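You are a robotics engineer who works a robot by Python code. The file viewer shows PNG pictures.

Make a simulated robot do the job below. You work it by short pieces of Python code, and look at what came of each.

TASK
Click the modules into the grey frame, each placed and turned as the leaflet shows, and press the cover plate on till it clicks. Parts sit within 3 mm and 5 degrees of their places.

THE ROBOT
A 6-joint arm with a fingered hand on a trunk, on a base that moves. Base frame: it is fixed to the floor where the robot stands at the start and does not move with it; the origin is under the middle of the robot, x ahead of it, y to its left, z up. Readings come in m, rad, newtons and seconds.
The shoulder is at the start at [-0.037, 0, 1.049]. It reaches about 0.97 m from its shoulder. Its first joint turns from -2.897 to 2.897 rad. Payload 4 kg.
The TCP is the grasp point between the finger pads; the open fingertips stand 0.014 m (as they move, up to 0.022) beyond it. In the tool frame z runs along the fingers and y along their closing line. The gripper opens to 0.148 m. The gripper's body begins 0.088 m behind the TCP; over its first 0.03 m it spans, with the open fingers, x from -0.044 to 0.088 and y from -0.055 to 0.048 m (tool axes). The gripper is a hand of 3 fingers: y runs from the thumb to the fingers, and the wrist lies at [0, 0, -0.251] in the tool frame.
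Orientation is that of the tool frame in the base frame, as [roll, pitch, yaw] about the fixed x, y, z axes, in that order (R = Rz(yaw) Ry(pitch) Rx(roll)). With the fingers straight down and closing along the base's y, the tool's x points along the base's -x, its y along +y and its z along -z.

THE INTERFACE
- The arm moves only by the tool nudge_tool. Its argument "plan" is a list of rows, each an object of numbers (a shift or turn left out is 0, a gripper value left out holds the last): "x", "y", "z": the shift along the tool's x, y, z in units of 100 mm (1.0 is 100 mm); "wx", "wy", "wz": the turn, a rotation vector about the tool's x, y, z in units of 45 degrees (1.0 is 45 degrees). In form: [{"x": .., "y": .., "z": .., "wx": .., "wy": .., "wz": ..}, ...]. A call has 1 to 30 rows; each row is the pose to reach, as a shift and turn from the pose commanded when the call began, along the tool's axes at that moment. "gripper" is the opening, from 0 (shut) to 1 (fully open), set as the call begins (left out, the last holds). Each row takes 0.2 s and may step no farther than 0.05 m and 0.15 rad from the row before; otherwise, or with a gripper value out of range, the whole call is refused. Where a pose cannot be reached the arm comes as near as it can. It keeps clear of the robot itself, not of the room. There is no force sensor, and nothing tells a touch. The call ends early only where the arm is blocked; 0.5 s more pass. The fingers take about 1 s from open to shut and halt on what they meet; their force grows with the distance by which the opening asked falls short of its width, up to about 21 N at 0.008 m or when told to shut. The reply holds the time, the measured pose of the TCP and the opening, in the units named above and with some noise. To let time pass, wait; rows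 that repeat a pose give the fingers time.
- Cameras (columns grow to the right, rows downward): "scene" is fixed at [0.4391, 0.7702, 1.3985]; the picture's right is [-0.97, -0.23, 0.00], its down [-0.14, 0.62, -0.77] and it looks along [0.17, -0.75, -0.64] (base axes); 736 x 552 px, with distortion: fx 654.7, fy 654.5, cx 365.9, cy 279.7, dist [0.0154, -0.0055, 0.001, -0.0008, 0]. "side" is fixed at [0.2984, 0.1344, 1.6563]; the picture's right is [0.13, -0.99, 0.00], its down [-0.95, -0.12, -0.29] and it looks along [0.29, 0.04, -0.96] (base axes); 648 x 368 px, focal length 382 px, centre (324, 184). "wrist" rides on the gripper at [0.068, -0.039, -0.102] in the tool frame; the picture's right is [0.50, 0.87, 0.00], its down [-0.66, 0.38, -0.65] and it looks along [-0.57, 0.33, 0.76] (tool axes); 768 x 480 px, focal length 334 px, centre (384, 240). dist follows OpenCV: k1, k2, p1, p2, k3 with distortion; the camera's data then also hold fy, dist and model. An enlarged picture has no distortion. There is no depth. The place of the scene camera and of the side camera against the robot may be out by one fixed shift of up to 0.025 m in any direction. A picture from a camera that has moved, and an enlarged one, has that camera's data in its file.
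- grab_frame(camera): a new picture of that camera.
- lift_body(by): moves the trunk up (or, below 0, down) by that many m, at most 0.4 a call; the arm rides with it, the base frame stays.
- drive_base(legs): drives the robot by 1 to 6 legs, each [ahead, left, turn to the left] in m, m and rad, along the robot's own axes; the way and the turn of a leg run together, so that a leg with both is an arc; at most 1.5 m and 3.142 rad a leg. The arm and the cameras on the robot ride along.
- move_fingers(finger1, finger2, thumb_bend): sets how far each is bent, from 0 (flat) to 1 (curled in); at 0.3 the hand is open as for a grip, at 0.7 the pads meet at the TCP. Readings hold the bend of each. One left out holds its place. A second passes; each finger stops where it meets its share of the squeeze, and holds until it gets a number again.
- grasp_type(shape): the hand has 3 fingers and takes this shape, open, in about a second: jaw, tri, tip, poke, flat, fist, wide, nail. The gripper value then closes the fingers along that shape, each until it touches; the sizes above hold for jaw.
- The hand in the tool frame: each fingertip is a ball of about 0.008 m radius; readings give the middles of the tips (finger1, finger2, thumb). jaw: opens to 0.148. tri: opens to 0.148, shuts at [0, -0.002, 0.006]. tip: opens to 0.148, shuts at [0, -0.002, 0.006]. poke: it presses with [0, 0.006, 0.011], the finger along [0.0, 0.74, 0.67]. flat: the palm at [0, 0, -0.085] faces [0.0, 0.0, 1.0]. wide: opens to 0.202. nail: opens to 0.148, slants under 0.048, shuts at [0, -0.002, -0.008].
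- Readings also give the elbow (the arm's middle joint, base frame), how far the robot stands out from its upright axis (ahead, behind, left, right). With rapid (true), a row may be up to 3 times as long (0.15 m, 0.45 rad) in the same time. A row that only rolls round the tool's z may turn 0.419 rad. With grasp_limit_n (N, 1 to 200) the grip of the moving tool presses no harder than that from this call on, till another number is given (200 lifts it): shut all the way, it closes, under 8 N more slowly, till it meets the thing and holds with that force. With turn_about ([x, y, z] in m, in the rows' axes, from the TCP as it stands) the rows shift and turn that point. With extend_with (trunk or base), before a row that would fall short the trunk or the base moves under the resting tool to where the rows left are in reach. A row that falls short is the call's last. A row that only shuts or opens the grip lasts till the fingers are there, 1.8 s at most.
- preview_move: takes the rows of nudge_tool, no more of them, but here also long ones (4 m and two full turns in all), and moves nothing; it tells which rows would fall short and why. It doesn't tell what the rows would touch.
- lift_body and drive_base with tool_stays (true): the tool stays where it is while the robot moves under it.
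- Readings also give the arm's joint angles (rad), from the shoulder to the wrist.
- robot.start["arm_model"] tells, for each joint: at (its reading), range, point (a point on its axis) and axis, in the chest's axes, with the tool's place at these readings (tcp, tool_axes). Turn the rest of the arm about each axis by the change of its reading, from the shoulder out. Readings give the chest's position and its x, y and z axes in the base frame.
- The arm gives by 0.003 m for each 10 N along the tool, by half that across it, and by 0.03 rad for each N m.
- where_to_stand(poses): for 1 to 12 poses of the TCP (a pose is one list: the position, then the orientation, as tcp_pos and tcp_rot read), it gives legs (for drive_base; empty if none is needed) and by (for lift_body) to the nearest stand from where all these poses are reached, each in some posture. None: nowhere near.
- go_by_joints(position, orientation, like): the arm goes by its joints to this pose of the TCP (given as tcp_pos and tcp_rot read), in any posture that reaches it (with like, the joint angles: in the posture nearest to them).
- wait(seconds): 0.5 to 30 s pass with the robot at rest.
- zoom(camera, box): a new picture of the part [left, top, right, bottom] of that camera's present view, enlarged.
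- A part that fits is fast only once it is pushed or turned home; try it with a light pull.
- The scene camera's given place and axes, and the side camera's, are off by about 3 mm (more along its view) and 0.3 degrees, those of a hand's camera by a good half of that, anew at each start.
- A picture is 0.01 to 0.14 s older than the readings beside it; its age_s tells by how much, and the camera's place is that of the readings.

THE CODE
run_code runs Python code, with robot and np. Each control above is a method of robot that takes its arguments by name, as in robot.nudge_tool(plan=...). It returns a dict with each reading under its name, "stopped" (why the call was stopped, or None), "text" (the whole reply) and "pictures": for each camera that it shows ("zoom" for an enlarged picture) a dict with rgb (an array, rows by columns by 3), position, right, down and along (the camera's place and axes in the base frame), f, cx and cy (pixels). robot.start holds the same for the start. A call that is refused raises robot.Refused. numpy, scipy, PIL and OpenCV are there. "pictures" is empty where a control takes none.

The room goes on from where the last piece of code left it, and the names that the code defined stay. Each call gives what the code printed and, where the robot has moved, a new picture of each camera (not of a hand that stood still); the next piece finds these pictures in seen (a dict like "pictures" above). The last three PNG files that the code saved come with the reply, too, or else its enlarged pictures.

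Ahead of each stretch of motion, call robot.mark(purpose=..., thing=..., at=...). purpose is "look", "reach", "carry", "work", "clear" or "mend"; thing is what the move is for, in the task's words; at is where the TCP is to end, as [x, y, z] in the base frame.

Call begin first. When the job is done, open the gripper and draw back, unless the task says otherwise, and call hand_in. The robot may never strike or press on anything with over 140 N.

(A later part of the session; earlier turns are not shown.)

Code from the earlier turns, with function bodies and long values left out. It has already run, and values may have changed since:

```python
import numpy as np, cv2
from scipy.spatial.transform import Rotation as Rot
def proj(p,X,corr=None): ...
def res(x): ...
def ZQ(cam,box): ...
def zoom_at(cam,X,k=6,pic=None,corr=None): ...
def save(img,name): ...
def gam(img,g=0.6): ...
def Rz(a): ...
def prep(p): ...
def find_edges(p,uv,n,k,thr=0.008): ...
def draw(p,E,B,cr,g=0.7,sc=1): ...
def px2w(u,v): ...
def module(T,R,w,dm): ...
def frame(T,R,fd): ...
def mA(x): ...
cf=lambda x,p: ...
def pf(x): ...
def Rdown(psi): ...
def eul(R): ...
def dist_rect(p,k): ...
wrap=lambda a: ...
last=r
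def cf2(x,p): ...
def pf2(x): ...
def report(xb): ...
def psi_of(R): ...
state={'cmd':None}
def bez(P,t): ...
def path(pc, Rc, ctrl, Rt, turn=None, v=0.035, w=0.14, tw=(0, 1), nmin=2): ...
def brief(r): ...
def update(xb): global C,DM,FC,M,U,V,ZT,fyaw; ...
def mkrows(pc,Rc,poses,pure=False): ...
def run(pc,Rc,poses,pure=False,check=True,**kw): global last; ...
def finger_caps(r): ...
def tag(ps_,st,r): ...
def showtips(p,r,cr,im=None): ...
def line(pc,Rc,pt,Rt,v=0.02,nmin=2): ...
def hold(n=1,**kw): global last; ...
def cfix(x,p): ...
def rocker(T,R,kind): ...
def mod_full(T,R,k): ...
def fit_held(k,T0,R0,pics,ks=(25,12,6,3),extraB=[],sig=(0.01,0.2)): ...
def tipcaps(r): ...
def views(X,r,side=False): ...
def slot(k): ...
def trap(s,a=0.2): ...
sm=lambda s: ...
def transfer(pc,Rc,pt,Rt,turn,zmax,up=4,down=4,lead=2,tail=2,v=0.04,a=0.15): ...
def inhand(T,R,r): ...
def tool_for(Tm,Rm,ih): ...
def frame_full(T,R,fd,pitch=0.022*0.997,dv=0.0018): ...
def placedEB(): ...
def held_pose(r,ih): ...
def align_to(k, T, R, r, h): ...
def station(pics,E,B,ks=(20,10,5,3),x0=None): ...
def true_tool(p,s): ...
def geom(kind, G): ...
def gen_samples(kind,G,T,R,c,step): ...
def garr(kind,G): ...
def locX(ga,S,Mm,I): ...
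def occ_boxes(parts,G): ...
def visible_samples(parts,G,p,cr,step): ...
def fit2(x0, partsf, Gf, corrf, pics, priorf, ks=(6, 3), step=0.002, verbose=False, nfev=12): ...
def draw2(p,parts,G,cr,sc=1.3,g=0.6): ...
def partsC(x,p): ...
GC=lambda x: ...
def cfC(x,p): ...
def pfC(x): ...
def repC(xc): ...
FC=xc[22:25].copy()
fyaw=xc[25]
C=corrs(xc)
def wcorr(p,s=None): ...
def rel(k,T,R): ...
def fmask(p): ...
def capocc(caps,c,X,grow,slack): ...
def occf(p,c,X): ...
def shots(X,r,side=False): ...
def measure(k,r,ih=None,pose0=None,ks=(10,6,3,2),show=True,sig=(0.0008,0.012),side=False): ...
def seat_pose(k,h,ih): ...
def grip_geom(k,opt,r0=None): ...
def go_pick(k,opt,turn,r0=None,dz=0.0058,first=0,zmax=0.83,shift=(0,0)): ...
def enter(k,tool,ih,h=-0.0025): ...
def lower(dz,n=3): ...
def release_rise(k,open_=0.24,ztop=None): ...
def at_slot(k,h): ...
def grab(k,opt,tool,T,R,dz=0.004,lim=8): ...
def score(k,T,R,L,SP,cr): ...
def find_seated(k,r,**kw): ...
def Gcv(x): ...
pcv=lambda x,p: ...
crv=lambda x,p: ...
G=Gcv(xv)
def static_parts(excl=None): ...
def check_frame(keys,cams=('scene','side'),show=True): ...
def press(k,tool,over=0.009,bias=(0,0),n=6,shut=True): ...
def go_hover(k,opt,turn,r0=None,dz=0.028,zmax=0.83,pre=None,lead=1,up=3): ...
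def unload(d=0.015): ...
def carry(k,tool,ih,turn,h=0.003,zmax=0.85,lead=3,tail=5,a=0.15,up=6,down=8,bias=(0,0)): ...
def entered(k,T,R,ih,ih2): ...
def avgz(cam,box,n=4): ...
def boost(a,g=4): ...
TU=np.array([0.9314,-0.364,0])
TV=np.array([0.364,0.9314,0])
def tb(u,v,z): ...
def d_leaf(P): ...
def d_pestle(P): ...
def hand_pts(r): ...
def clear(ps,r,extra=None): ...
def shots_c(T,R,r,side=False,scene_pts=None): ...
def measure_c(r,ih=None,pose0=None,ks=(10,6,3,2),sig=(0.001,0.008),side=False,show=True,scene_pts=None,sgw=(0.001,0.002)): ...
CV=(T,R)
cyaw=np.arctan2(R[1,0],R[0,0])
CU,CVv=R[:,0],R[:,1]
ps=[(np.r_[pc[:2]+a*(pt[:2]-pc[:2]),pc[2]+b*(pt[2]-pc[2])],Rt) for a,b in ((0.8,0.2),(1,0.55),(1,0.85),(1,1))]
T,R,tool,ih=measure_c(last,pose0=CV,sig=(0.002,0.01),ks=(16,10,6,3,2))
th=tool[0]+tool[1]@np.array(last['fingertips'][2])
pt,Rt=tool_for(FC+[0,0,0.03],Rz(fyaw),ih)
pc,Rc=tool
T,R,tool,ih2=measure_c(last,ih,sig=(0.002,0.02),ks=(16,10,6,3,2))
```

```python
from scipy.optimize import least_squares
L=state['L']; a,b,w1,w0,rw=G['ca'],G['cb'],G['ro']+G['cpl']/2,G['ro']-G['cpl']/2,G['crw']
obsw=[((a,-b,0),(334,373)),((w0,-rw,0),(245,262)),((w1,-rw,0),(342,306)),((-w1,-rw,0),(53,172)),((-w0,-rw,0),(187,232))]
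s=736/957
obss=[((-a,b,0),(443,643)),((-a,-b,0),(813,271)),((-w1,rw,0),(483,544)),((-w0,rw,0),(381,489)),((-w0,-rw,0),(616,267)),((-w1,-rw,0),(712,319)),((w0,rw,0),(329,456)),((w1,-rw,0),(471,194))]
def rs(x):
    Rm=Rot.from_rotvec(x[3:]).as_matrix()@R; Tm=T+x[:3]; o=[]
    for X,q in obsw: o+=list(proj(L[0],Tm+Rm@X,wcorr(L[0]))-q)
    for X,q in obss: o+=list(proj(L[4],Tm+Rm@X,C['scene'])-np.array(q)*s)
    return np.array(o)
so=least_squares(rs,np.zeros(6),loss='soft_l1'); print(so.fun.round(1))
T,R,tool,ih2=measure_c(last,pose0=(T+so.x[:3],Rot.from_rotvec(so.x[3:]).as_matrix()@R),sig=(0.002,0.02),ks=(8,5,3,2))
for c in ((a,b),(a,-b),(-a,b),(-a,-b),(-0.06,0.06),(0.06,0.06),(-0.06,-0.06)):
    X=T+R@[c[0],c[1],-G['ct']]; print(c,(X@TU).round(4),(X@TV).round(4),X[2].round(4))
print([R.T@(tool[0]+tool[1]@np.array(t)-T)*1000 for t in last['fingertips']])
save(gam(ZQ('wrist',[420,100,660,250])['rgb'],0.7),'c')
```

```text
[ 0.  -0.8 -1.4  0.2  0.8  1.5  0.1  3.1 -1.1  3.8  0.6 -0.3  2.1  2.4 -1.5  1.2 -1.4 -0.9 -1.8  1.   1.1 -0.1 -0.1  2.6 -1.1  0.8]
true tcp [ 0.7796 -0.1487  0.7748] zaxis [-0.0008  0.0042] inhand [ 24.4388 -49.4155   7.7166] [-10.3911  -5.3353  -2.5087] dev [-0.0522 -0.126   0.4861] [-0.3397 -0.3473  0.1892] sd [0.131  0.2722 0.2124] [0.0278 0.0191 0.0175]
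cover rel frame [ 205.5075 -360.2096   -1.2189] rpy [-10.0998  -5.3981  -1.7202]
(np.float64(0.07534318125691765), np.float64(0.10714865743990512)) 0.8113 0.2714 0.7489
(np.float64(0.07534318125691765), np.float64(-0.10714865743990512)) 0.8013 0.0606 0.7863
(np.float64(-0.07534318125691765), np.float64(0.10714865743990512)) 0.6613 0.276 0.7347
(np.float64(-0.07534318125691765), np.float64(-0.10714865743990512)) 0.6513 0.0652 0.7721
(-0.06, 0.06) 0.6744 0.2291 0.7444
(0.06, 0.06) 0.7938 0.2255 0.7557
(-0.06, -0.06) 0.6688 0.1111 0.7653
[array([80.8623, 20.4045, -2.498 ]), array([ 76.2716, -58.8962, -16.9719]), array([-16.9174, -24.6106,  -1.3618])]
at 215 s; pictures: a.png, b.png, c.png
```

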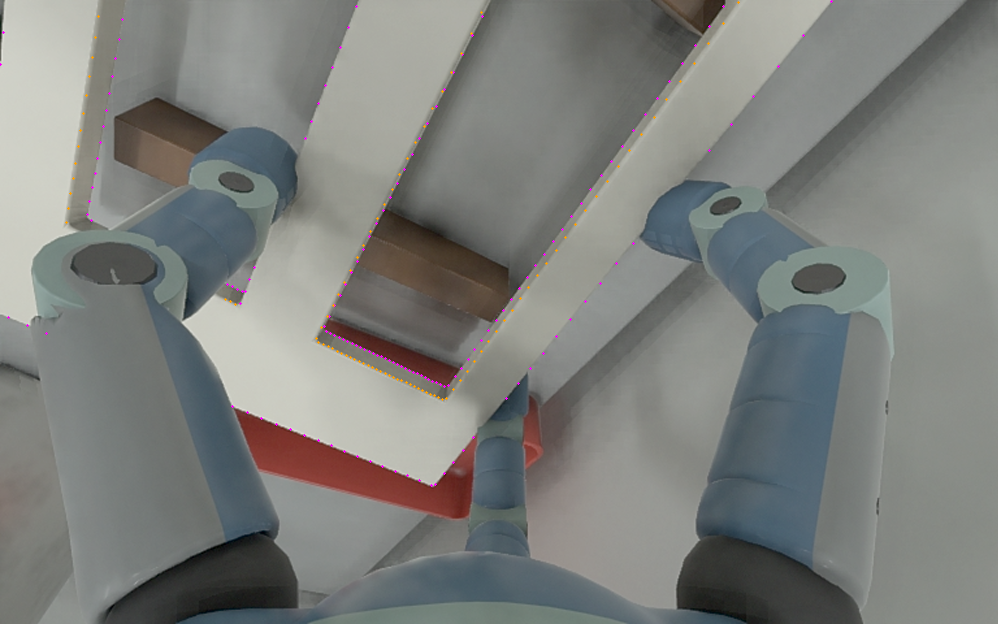

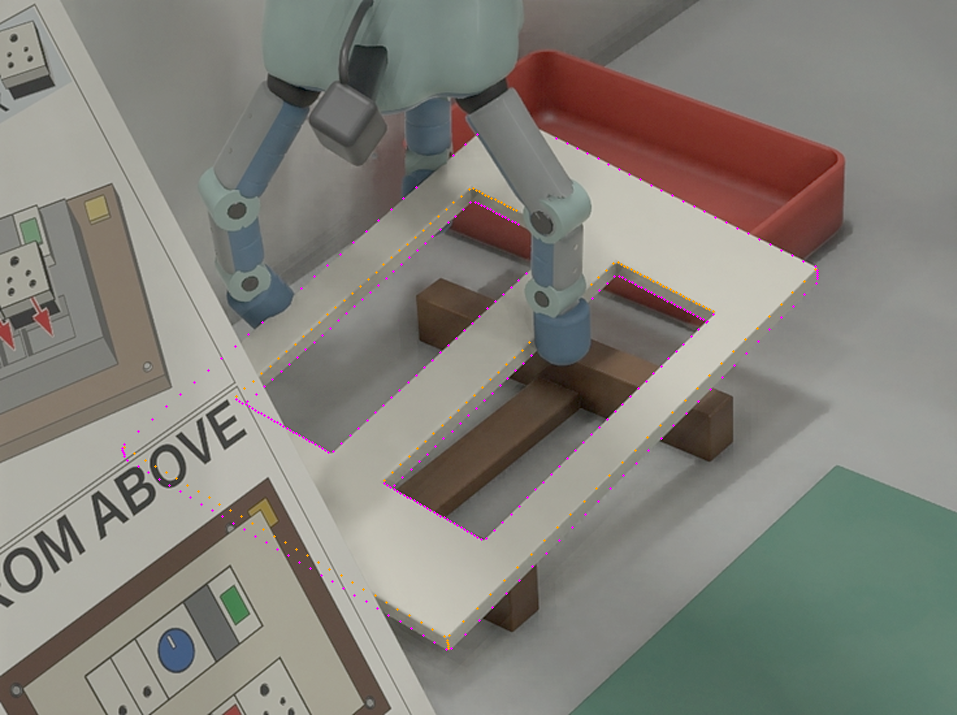

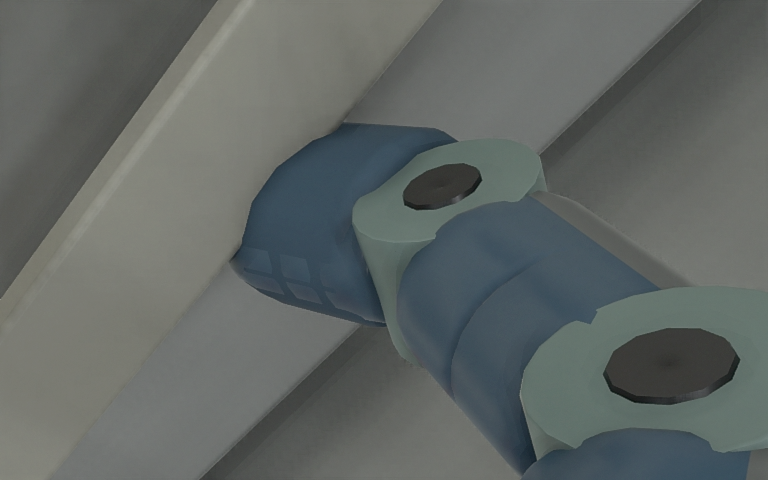

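```python
ih=ih2
sp=np.array([-0.072,0.067,-G['ct']]); S0=T+R@sp; print('support',S0)
Rm=Rz(fyaw)@Rot.from_euler('xyz',[-2.5,-2.4,-0.8],degrees=True).as_matrix()
S1=S0-0.004*TU+0.001*TV; S1[2]=0.7415
rv=Rot.from_matrix(Rm@R.T).as_rotvec(); ps=[]
for s in (0.12,0.35,0.65,0.88,1):
    Ri=Rot.from_rotvec(rv*s).as_matrix()@R; Ti=S0+(S1-S0)*s-Ri@sp; ps.append(tool_for(Ti,Ri,ih))
print(clear(ps,0.079)); Tn,Rn=Ti,Ri
print([ (ps[-1][0]+ps[-1][1]@np.array(t)).round(4) for t in last['fingertips']])
robot.mark(purpose='mend',thing='cover plate',at=[float(v) for v in ps[-1][0]])
run(*tool,ps)
T,R,tool,ih2=measure_c(last,ih,sig=(0.002,0.02),ks=(16,10,6,3,2))
```

```text
support [ 0.7033 -0.0211  0.742 ]
[[ 59. 160.  22. 780. 145. 773.]
 [ 63. 160.  19. 780. 145. 768.]
 [ 68. 159.  15. 780. 146. 763.]
 [ 71. 158.  12. 780. 146. 758.]
 [ 73. 158.  11. 780. 146. 756.]]
[array([ 0.8236, -0.1192,  0.7544]), array([ 0.7897, -0.1916,  0.7432]), array([ 0.7161, -0.1238,  0.7534])]
5 rows t 216.6 stopped None tcp [ 0.7783 -0.1487  0.7565] psi -19.80 zaxis [-0.0033  0.1349] w 0.0916 
 tips [[0.042, 0.0301, 0.0062], [-0.0398, 0.0236, 0.0076], [-0.0006, -0.069, 0.0051]] bend [0.47, 0.49, 0.41] q [0.278, 1.093, 0.0, 0.766, 0.168, 1.201, -0.367]
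 err mm [-1.0881 -0.9771  0.2775] rot deg [-0.6368  0.2419 -0.3349]
true tcp [ 0.7794 -0.1492  0.7564] zaxis [-0.0017  0.1385] inhand [ 24.1519 -51.5673   7.5006] [-10.6196  -5.1205  -1.4994] dev [-1.0595 -0.1374  0.2731] [0.0634 0.1466 1.0853] sd [0.1329 0.286  0.2241] [0.0223 0.0181 0.0166]
cover rel frame [ 202.6816 -361.5739  -13.8936] rpy [-3.1776 -2.2586 -0.0212]
at 217 s; pictures: scene, wrist, side, a.png, b.png
```

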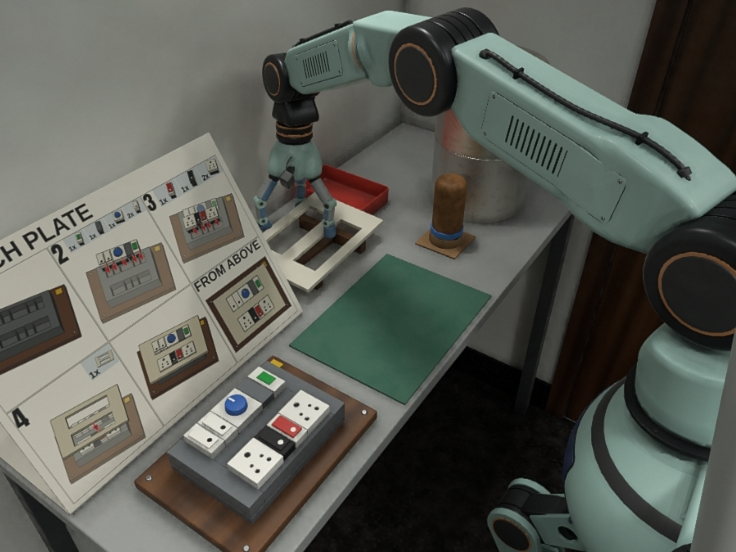

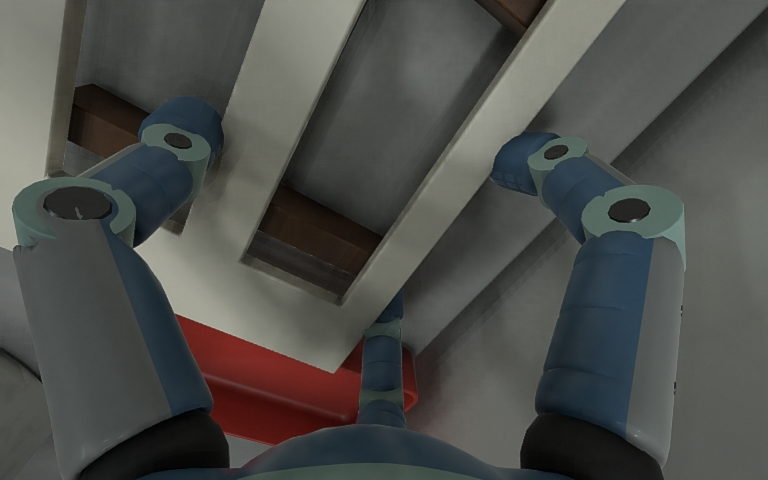

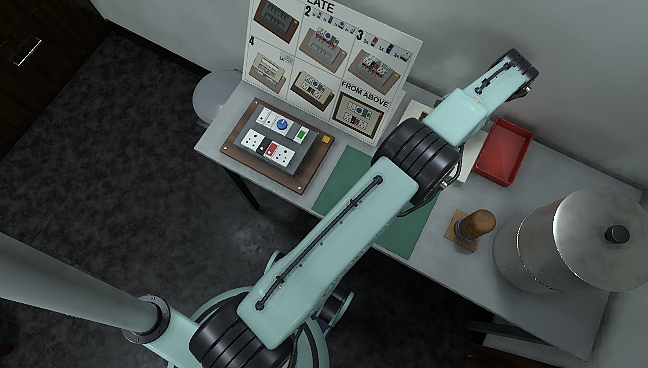

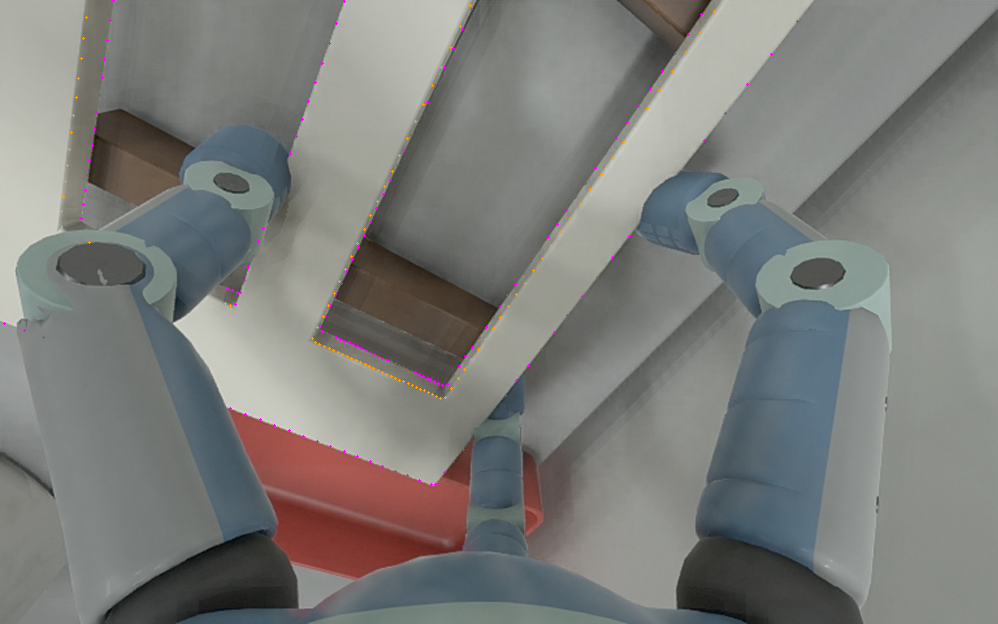

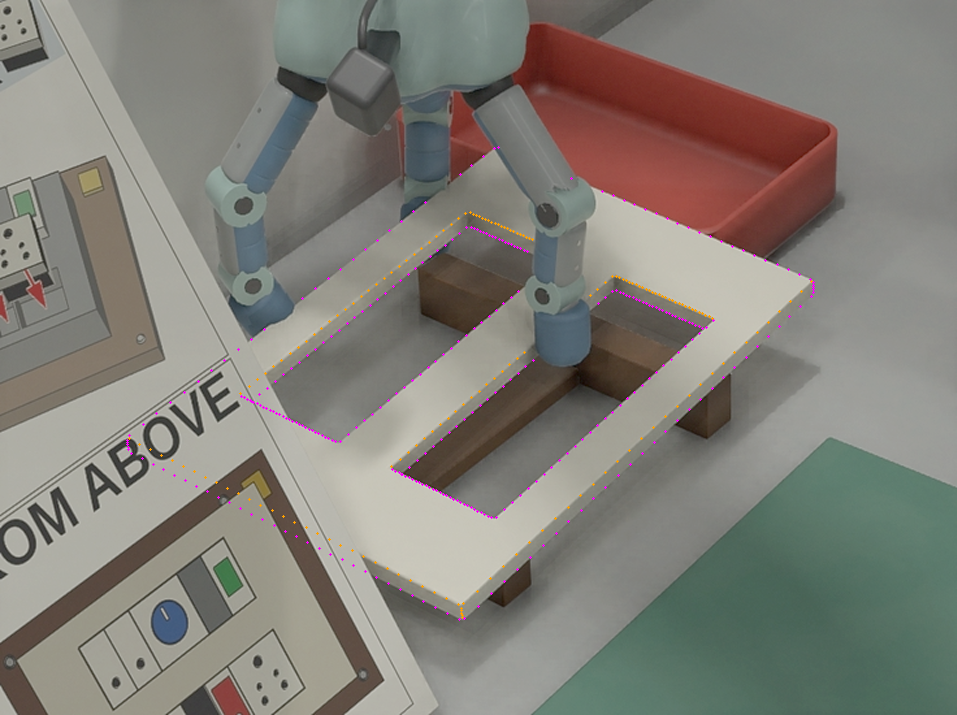

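```python
hold(gripper=0.97,grasp_limit_n=14)
T0=np.r_[T[:2],0.7481]
T,R,tool,ih2=measure_c(last,pose0=(T0,Rz(fyaw)),sig=(0.002,0.01),ks=(20,12,6,3,2))
print([R.T@(tool[0]+tool[1]@np.array(t)-T)*1000 for t in last['fingertips']])
```

```text
t 218.0 stopped None tcp [ 0.7782 -0.1486  0.7566] psi -19.89 zaxis [-0.0042  0.1375] w 0.1428 
 tips [[0.0699, 0.0399, 0.0062], [-0.0688, 0.0402, 0.0059], [-0.0005, -0.08, 0.0063]] bend [0.31, 0.31, 0.32] q [0.278, 1.093, 0.0, 0.766, 0.168, 1.201, -0.367]
true tcp [ 0.7792 -0.1492  0.7566] zaxis [-0.0031  0.1394] inhand [ 22.2507 -54.0974  14.5057] [-7.4025 -3.1003 -3.4334] dev [-3.2178  0.1678 -0.2556] [-0.0126  0.0273 -2.0017] sd [0.1429 0.328  0.2575] [0.0231 0.0183 0.0186]
cover rel frame [ 199.6241 -362.5908  -20.6777] rpy [-0.0221  0.0204 -2.0017]
[array([91.4934, 52.0504,  9.7304]), array([ 99.6051, -85.2649,  -8.0624]), array([-24.0656, -25.1997,   6.4567])]
at 218 s; pictures: scene, wrist, side, a.png, b.png
```

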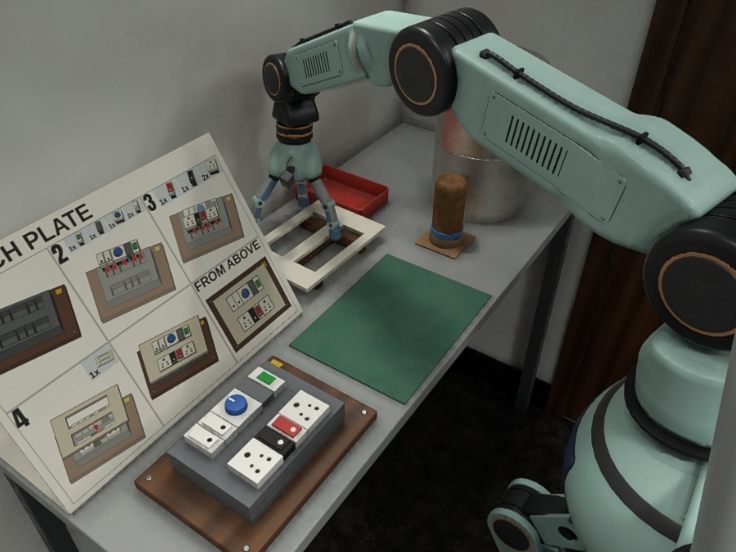

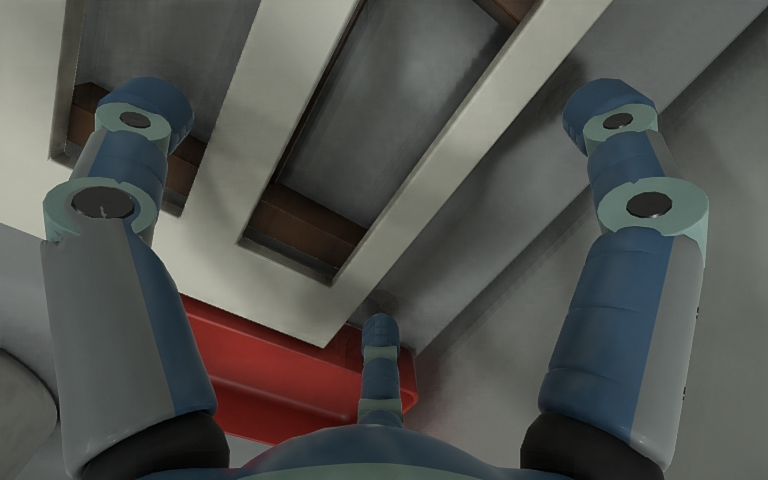

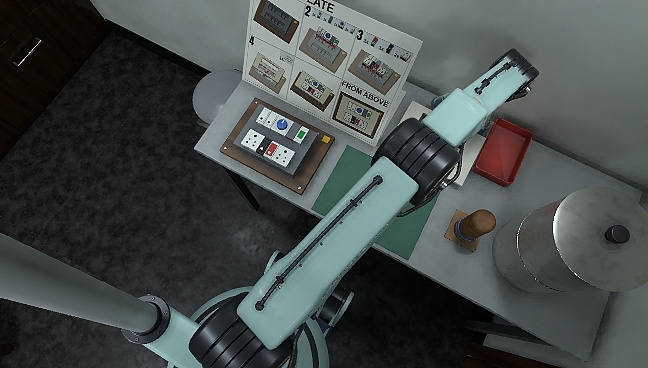

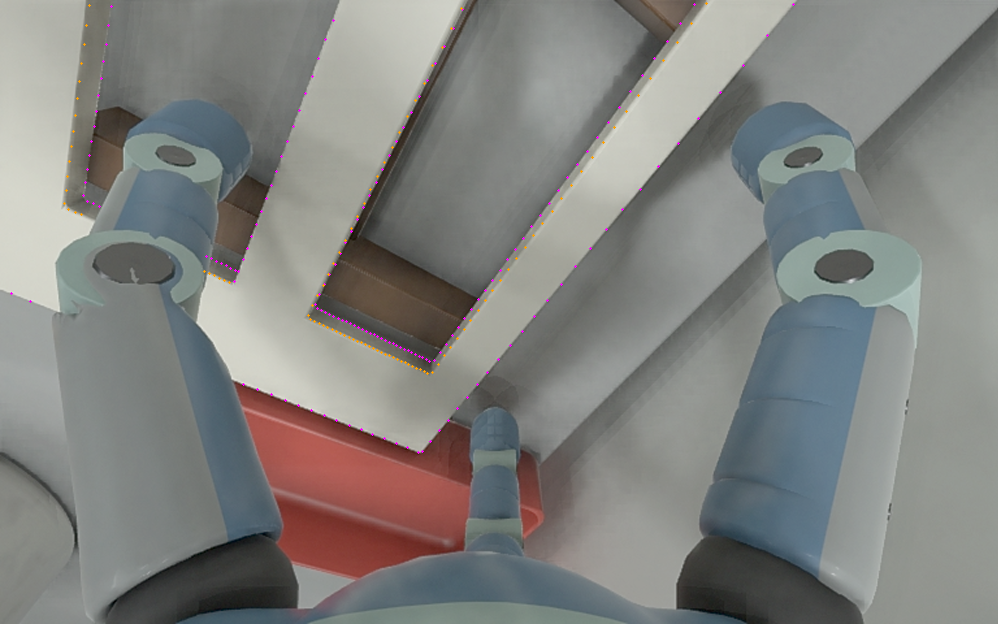

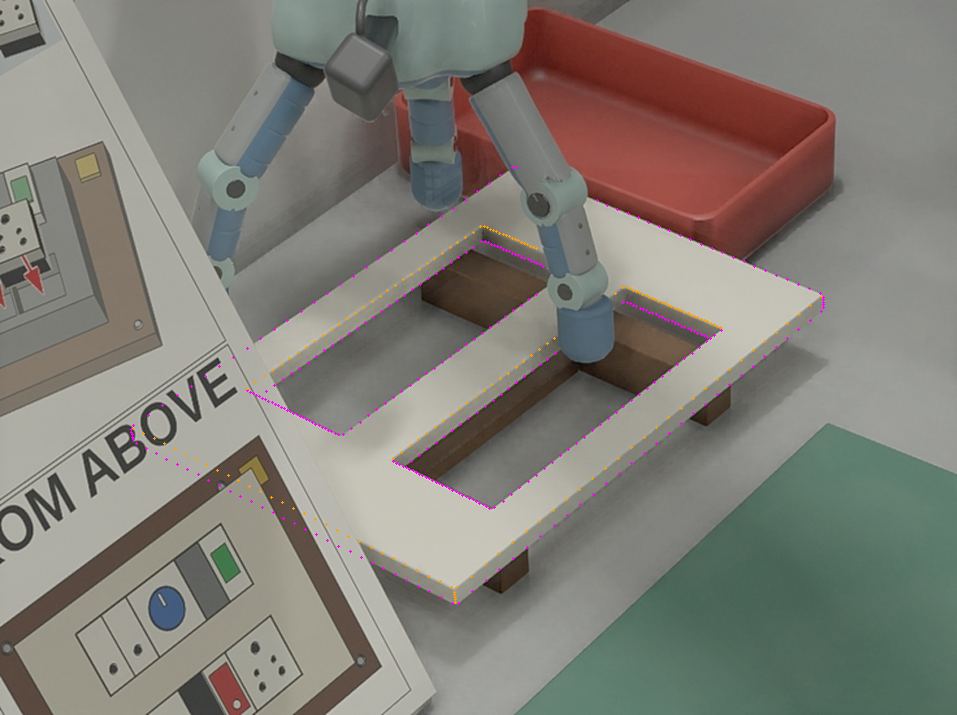

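```python
CV=(T,R); cyaw=np.arctan2(R[1,0],R[0,0]); CU,CVv=R[:,0],R[:,1]
pt=T+0.049*CU+[0,0,0.0046]; Rt=Rdown(cyaw)
ps=path(*tool,[tool[0]*0.4+pt*0.6+0.002*CU,pt],Rt,v=0.009,w=0.05,nmin=4); print(clear(ps,0.079))
robot.mark(purpose='mend',thing='cover plate',at=[float(v) for v in pt])
run(*tool,ps)
T,R,tool,ih=measure_c(last,pose0=CV,sig=(0.0003,0.001),sgw=(0.002,0.004))
print([R.T@(tool[0]+tool[1]@np.array(t)-T)*1000 for t in last['fingertips']])
```

```text
[[ 66. 161.  14. 779. 149. 756.]
 [ 54. 166.  20. 778. 156. 754.]
 [ 43. 170.  26. 775. 162. 753.]
 [ 37. 173.  30. 774. 165. 752.]]
4 rows t 219.3 stopped None tcp [ 0.78   -0.1259  0.7539] psi -23.14 zaxis [0.0063 0.0006] w 0.1427 
 tips [[0.0699, 0.0399, 0.0062], [-0.0688, 0.0402, 0.0059], [-0.0005, -0.08, 0.0063]] bend [0.31, 0.31, 0.32] q [0.211, 0.965, 0.0, 1.037, 0.052, 0.958, -0.206]
 err mm [-0.8887  1.6992  1.4731] rot deg [ 0.0314 -0.3623  0.2491]
true tcp [ 0.7813 -0.1263  0.7531] zaxis [0.0102 0.0031] inhand [ -1.0394 -48.8801   4.7887] [-0.4062  0.4744 -0.3336] dev [ 0.0472 -0.0015  0.0122] [ 0.004  -0.0176  0.0174] sd [0.1114 0.199  0.1634] [0.0164 0.0162 0.0173]
cover rel frame [ 199.6686 -362.575   -20.6655] rpy [-0.0114  0.0058 -1.9844]
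[array([88.3721, 71.4608, -0.1732]), array([ 89.4813, -67.2338,  -0.8506]), array([-31.1089,   0.3698,  -1.7657])]
at 219 s; pictures: scene, wrist, side, a.png, b.png
```

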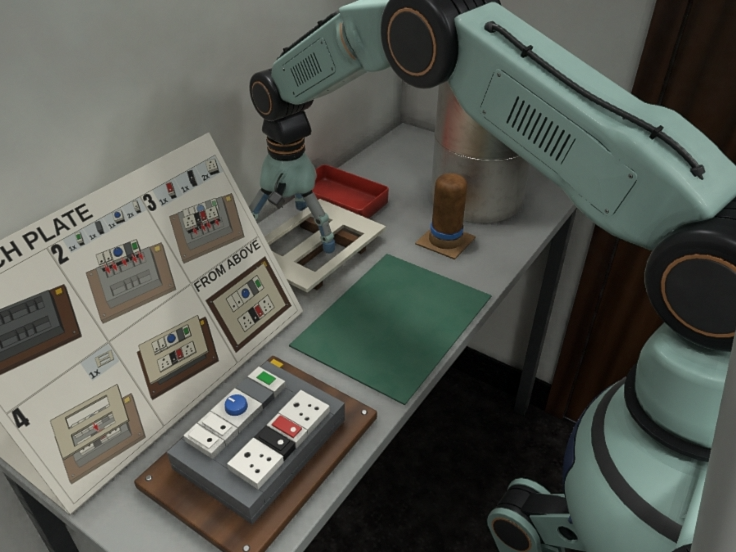

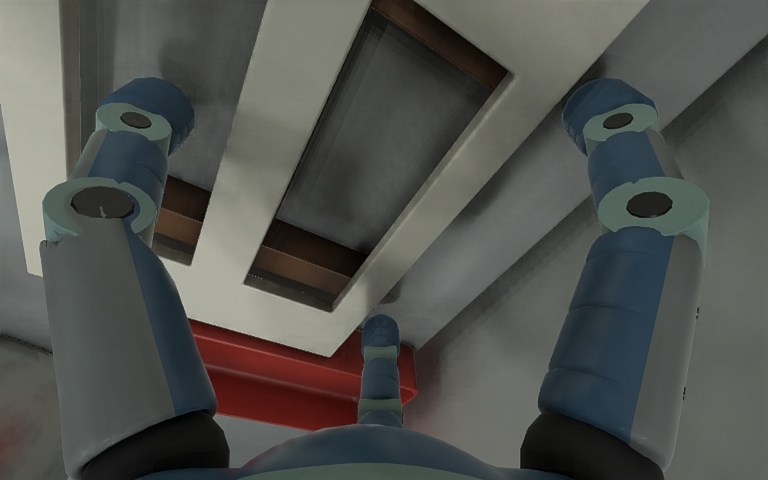

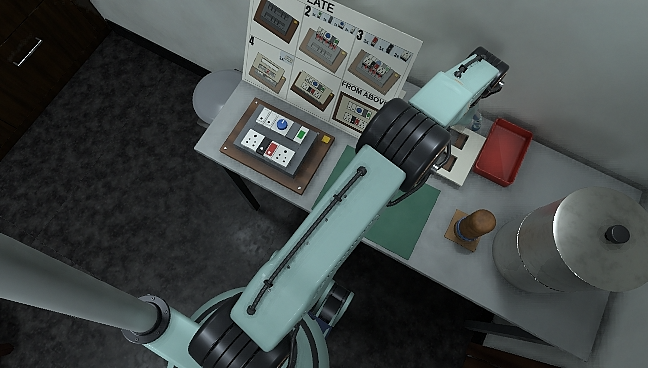

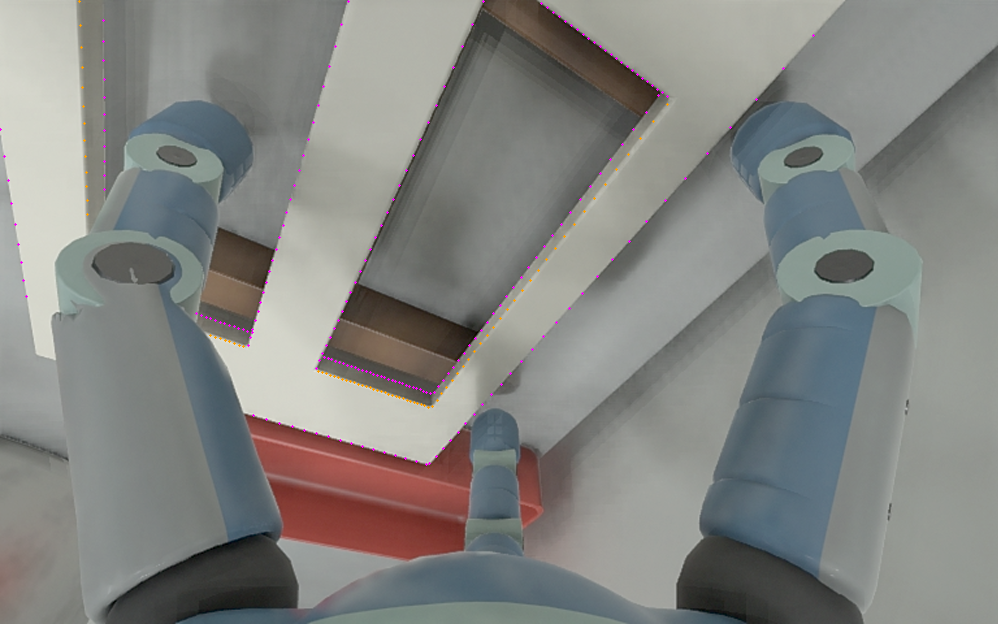

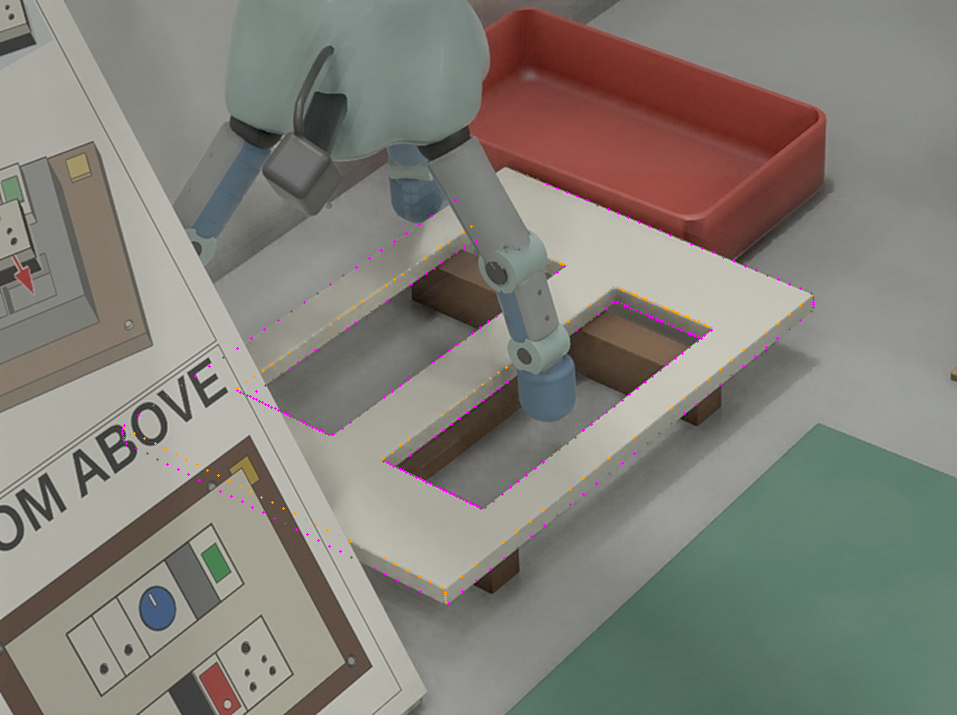

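```python
state['cmd']=tool
lower(0.001,1)
hold(n=4,gripper=0.77,grasp_limit_n=200)
T,R,tool,ih=measure_c(last,pose0=CV,sig=(0.002,0.01),ks=(16,10,6,3,2))
print([R.T@(tool[0]+tool[1]@np.array(t)-T)*1000 for t in last['fingertips']])
```

```text
1 rows t 219.8 stopped None tcp [ 0.7802 -0.1266  0.7509] psi -23.02 zaxis [0.008 0.002] w 0.1427 
 tips [[0.0699, 0.0399, 0.0062], [-0.0688, 0.0402, 0.0059], [-0.0005, -0.08, 0.0063]] bend [0.31, 0.31, 0.32] q [0.211, 0.969, 0.0, 1.035, 0.052, 0.958, -0.206]
 err mm [-1.0995 -0.2631 -1.1528] rot deg [-0.0625  0.1265  0.0121]
t 221.8 stopped None tcp [ 0.7802 -0.1266  0.7504] psi -23.42 zaxis [ 0.0015 -0.0006] w 0.1045 
 tips [[0.0488, 0.0312, 0.0063], [-0.0498, 0.0307, 0.0062], [0.0009, -0.0699, 0.0051]] bend [0.43, 0.43, 0.4] q [0.209, 0.97, 0.0, 1.031, 0.045, 0.96, -0.195]
true tcp [ 0.7813 -0.1261  0.751 ] zaxis [0.0045 0.0009] inhand [ -1.7526 -51.5337   2.9798] [-0.1705  0.2394  0.0274] dev [-2.5899  0.8846 -0.0666] [0.0039 0.002  0.0176] sd [0.1405 0.319  0.2515] [0.0221 0.0179 0.0178]
cover rel frame [ 196.89   -362.7114  -20.7443] rpy [-0.0193  0.0238 -1.9841]
[array([82.7707, 50.5222, -2.8241]), array([ 82.2237, -48.0774,  -3.0196]), array([-18.3561,   2.6678,  -2.189 ])]
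at 222 s; pictures: scene, wrist, side, a.png, b.png
```

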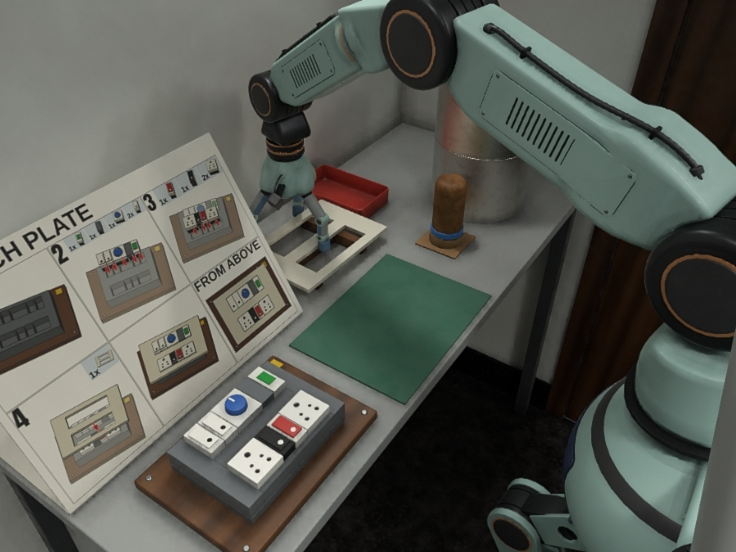

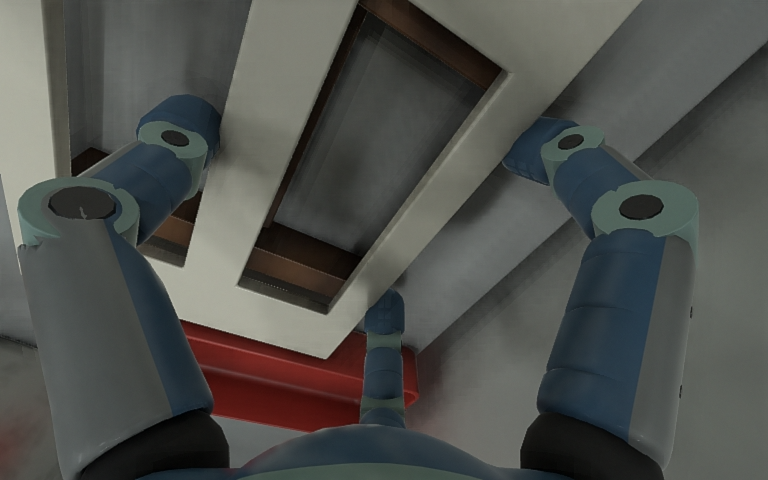

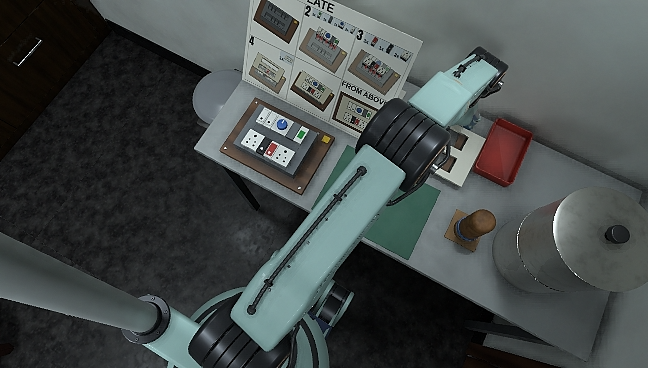

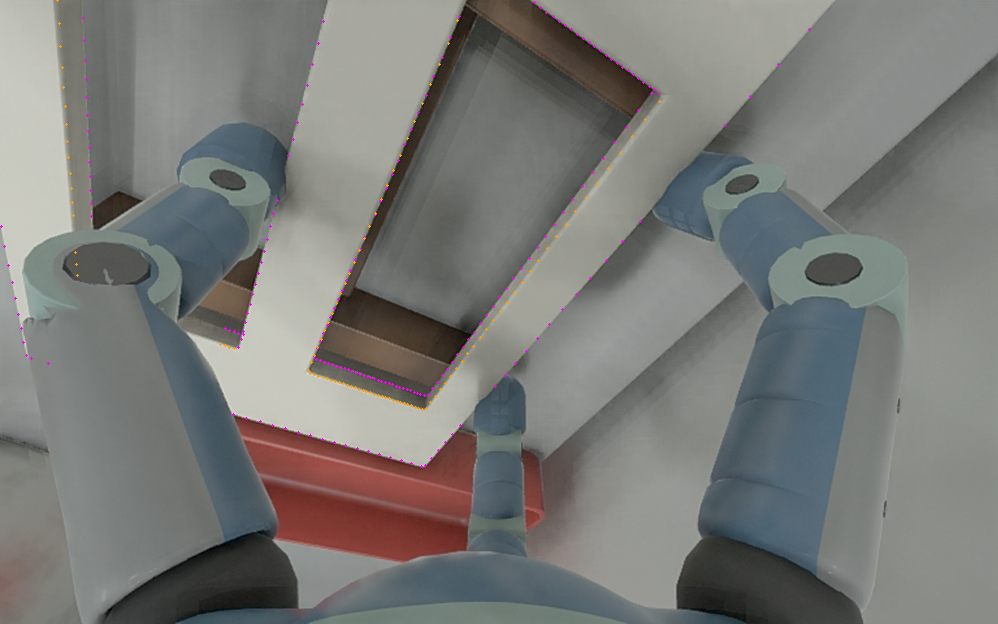

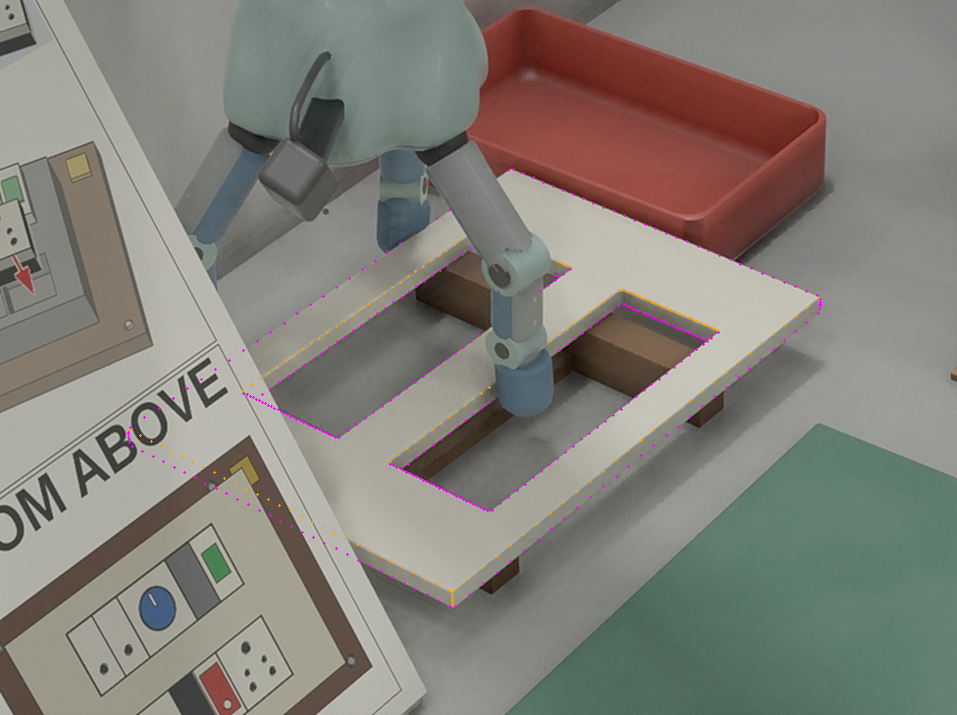

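```python
Lw=state['L'][0]
r=robot.wait(seconds=1.0); last=r; brief(r)
pw=robot.grab_frame(camera='wrist')['pictures']['wrist']
d=np.abs(Lw['rgb'].astype(int)-pw['rgb'].astype(int)).sum(2)
save(np.clip(d*3,0,255).astype(np.uint8)[...,None].repeat(3,2),'a')
save(gam(ZQ('wrist',[420,80,660,230])['rgb'],0.7),'b')
f2=tool[0]+tool[1]@np.array(last['fingertips'][1]); save(gam(zoom_at('scene',f2,12)['rgb'],0.7),'c')
```

```text
t 222.8 stopped None tcp [ 0.7801 -0.1267  0.7506] psi -23.42 zaxis [ 0.0033 -0.0014] w 0.1079 
 tips [[0.0504, 0.0315, 0.0055], [-0.0514, 0.0308, 0.0062], [0.0002, -0.07, 0.0062]] bend [0.42, 0.42, 0.39] q [0.209, 0.97, 0.0, 1.033, 0.047, 0.96, -0.195]
at 223 s; pictures: scene, wrist, side, a.png, b.png, c.png
```

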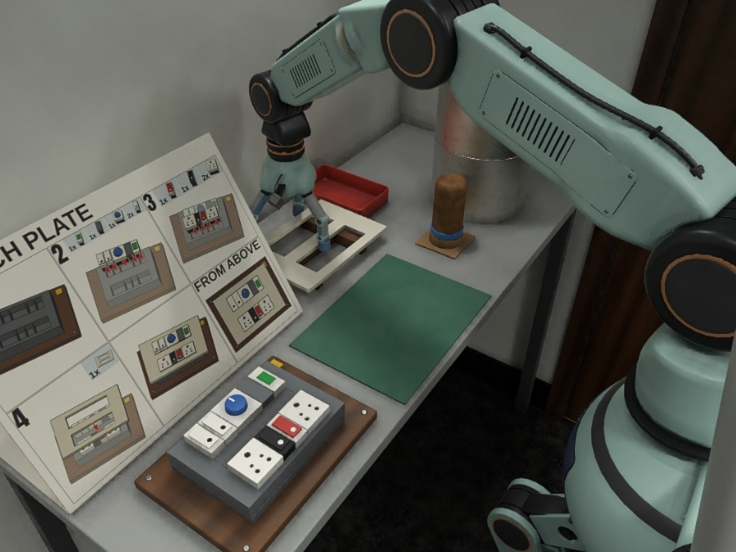

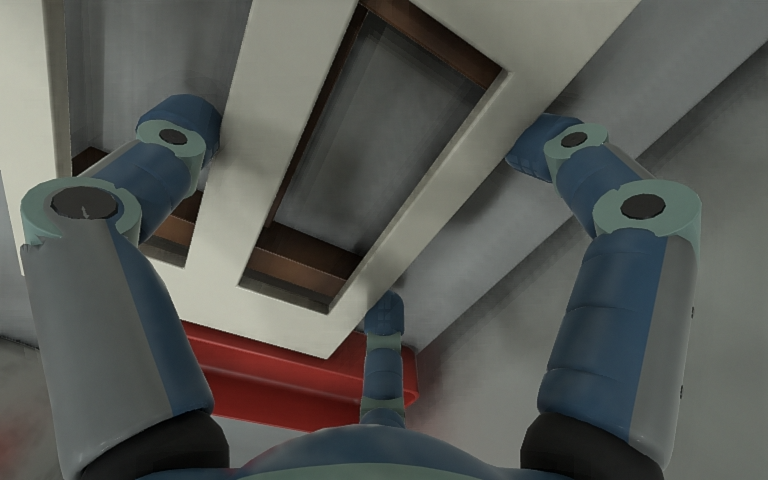

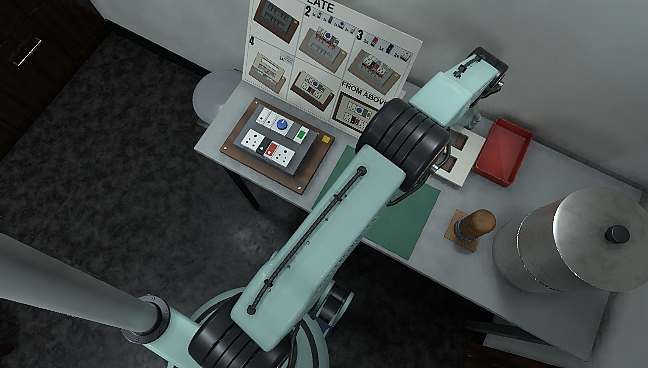

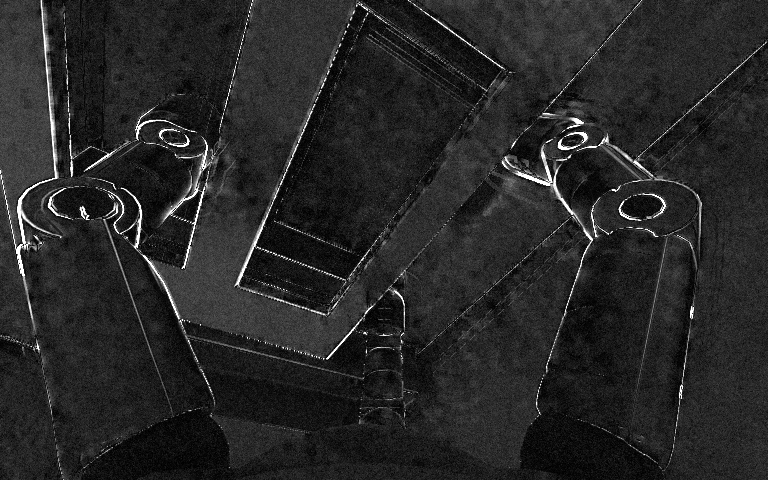

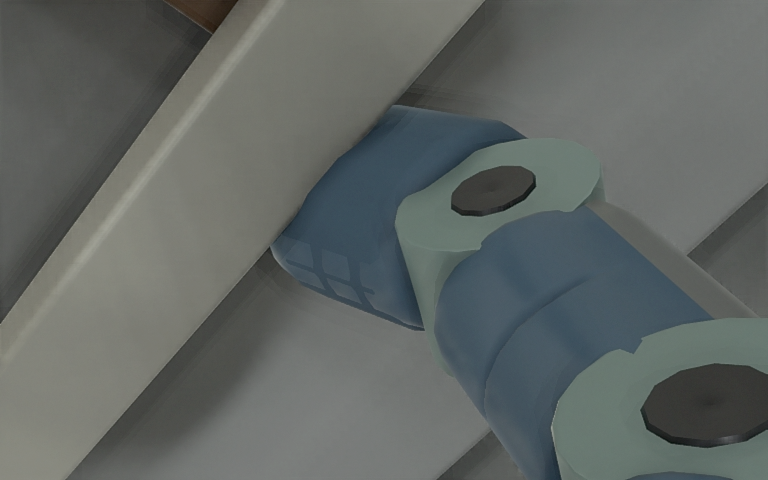

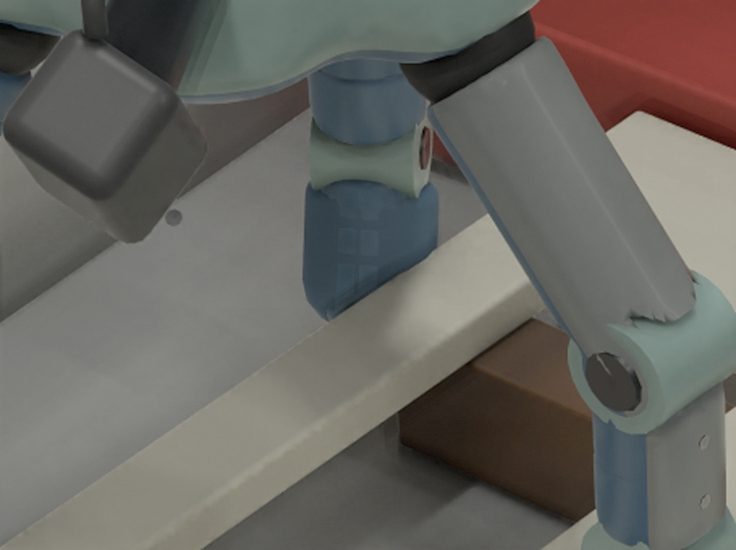

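```python
r=robot.wait(seconds=1.0); last=r; brief(r)
print({k_:r[k_] for k_ in r if k_ not in ('pictures','text')})
print(r['text'])
```

```text
t 223.8 stopped None tcp [ 0.7801 -0.1267  0.7506] psi -23.42 zaxis [ 0.0033 -0.0014] w 0.108 
 tips [[0.0504, 0.0315, 0.0055], [-0.0514, 0.0308, 0.0062], [0.0002, -0.07, 0.0062]] bend [0.42, 0.42, 0.39] q [0.209, 0.97, 0.0, 1.033, 0.047, 0.96, -0.195]
{'stopped': None, 'time_s': 223.8, 'tcp_pos': [0.7801, -0.1267, 0.7506], 'tcp_rot': [3.138, 0.0, 1.162], 'grip_width': 0.108, 'shape': 'jaw', 'bend': [0.42, 0.42, 0.39], 'fingertips': [[0.0504, 0.0315, 0.0055], [-0.0514, 0.0308, 0.0062], [0.0002, -0.07, 0.0062]], 'joint angles': [0.209, 0.97, 0.0, 1.033, 0.047, 0.96, -0.195], 'elbow': [0.5259, 0.044, 1.1686], 'trunk travel left (down, up)': [-0.2, 0.117], 'robot x, y, heading': [0.254, 0.2209, -0.371], 'stands out': [0.663, 0.309, 0.348, 0.26], 'chest position': [0.1974, 0.2479, 1.0534], 'chest axes': [[0.9167, -0.3574, -0.1789], [0.3633, 0.9317, 0.0], [0.1667, -0.065, 0.9839]]}
time_s: 223.8
tcp_pos: [0.7801, -0.1267, 0.7506]
tcp_rot: [3.138, 0.0, 1.162]
grip_width: 0.108
shape: jaw
bend: [0.42, 0.42, 0.39]
fingertips: [[0.0504, 0.0315, 0.0055], [-0.0514, 0.0308, 0.0062], [0.0002, -0.07, 0.0062]]
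joint angles: [0.209, 0.97, 0.0, 1.033, 0.047, 0.96, -0.195]
elbow: [0.5259, 0.044, 1.1686]
trunk travel left (down, up): [-0.2, 0.117]
robot x, y, heading: [0.254, 0.2209, -0.371]
stands out: [0.663, 0.309, 0.348, 0.26]
chest position: [0.1974, 0.2479, 1.0534]
chest axes: [[0.9167, -0.3574, -0.1789], [0.3633, 0.9317, 0.0], [0.1667, -0.065, 0.9839]]
at 224 s; pictures: scene, wrist, side
```

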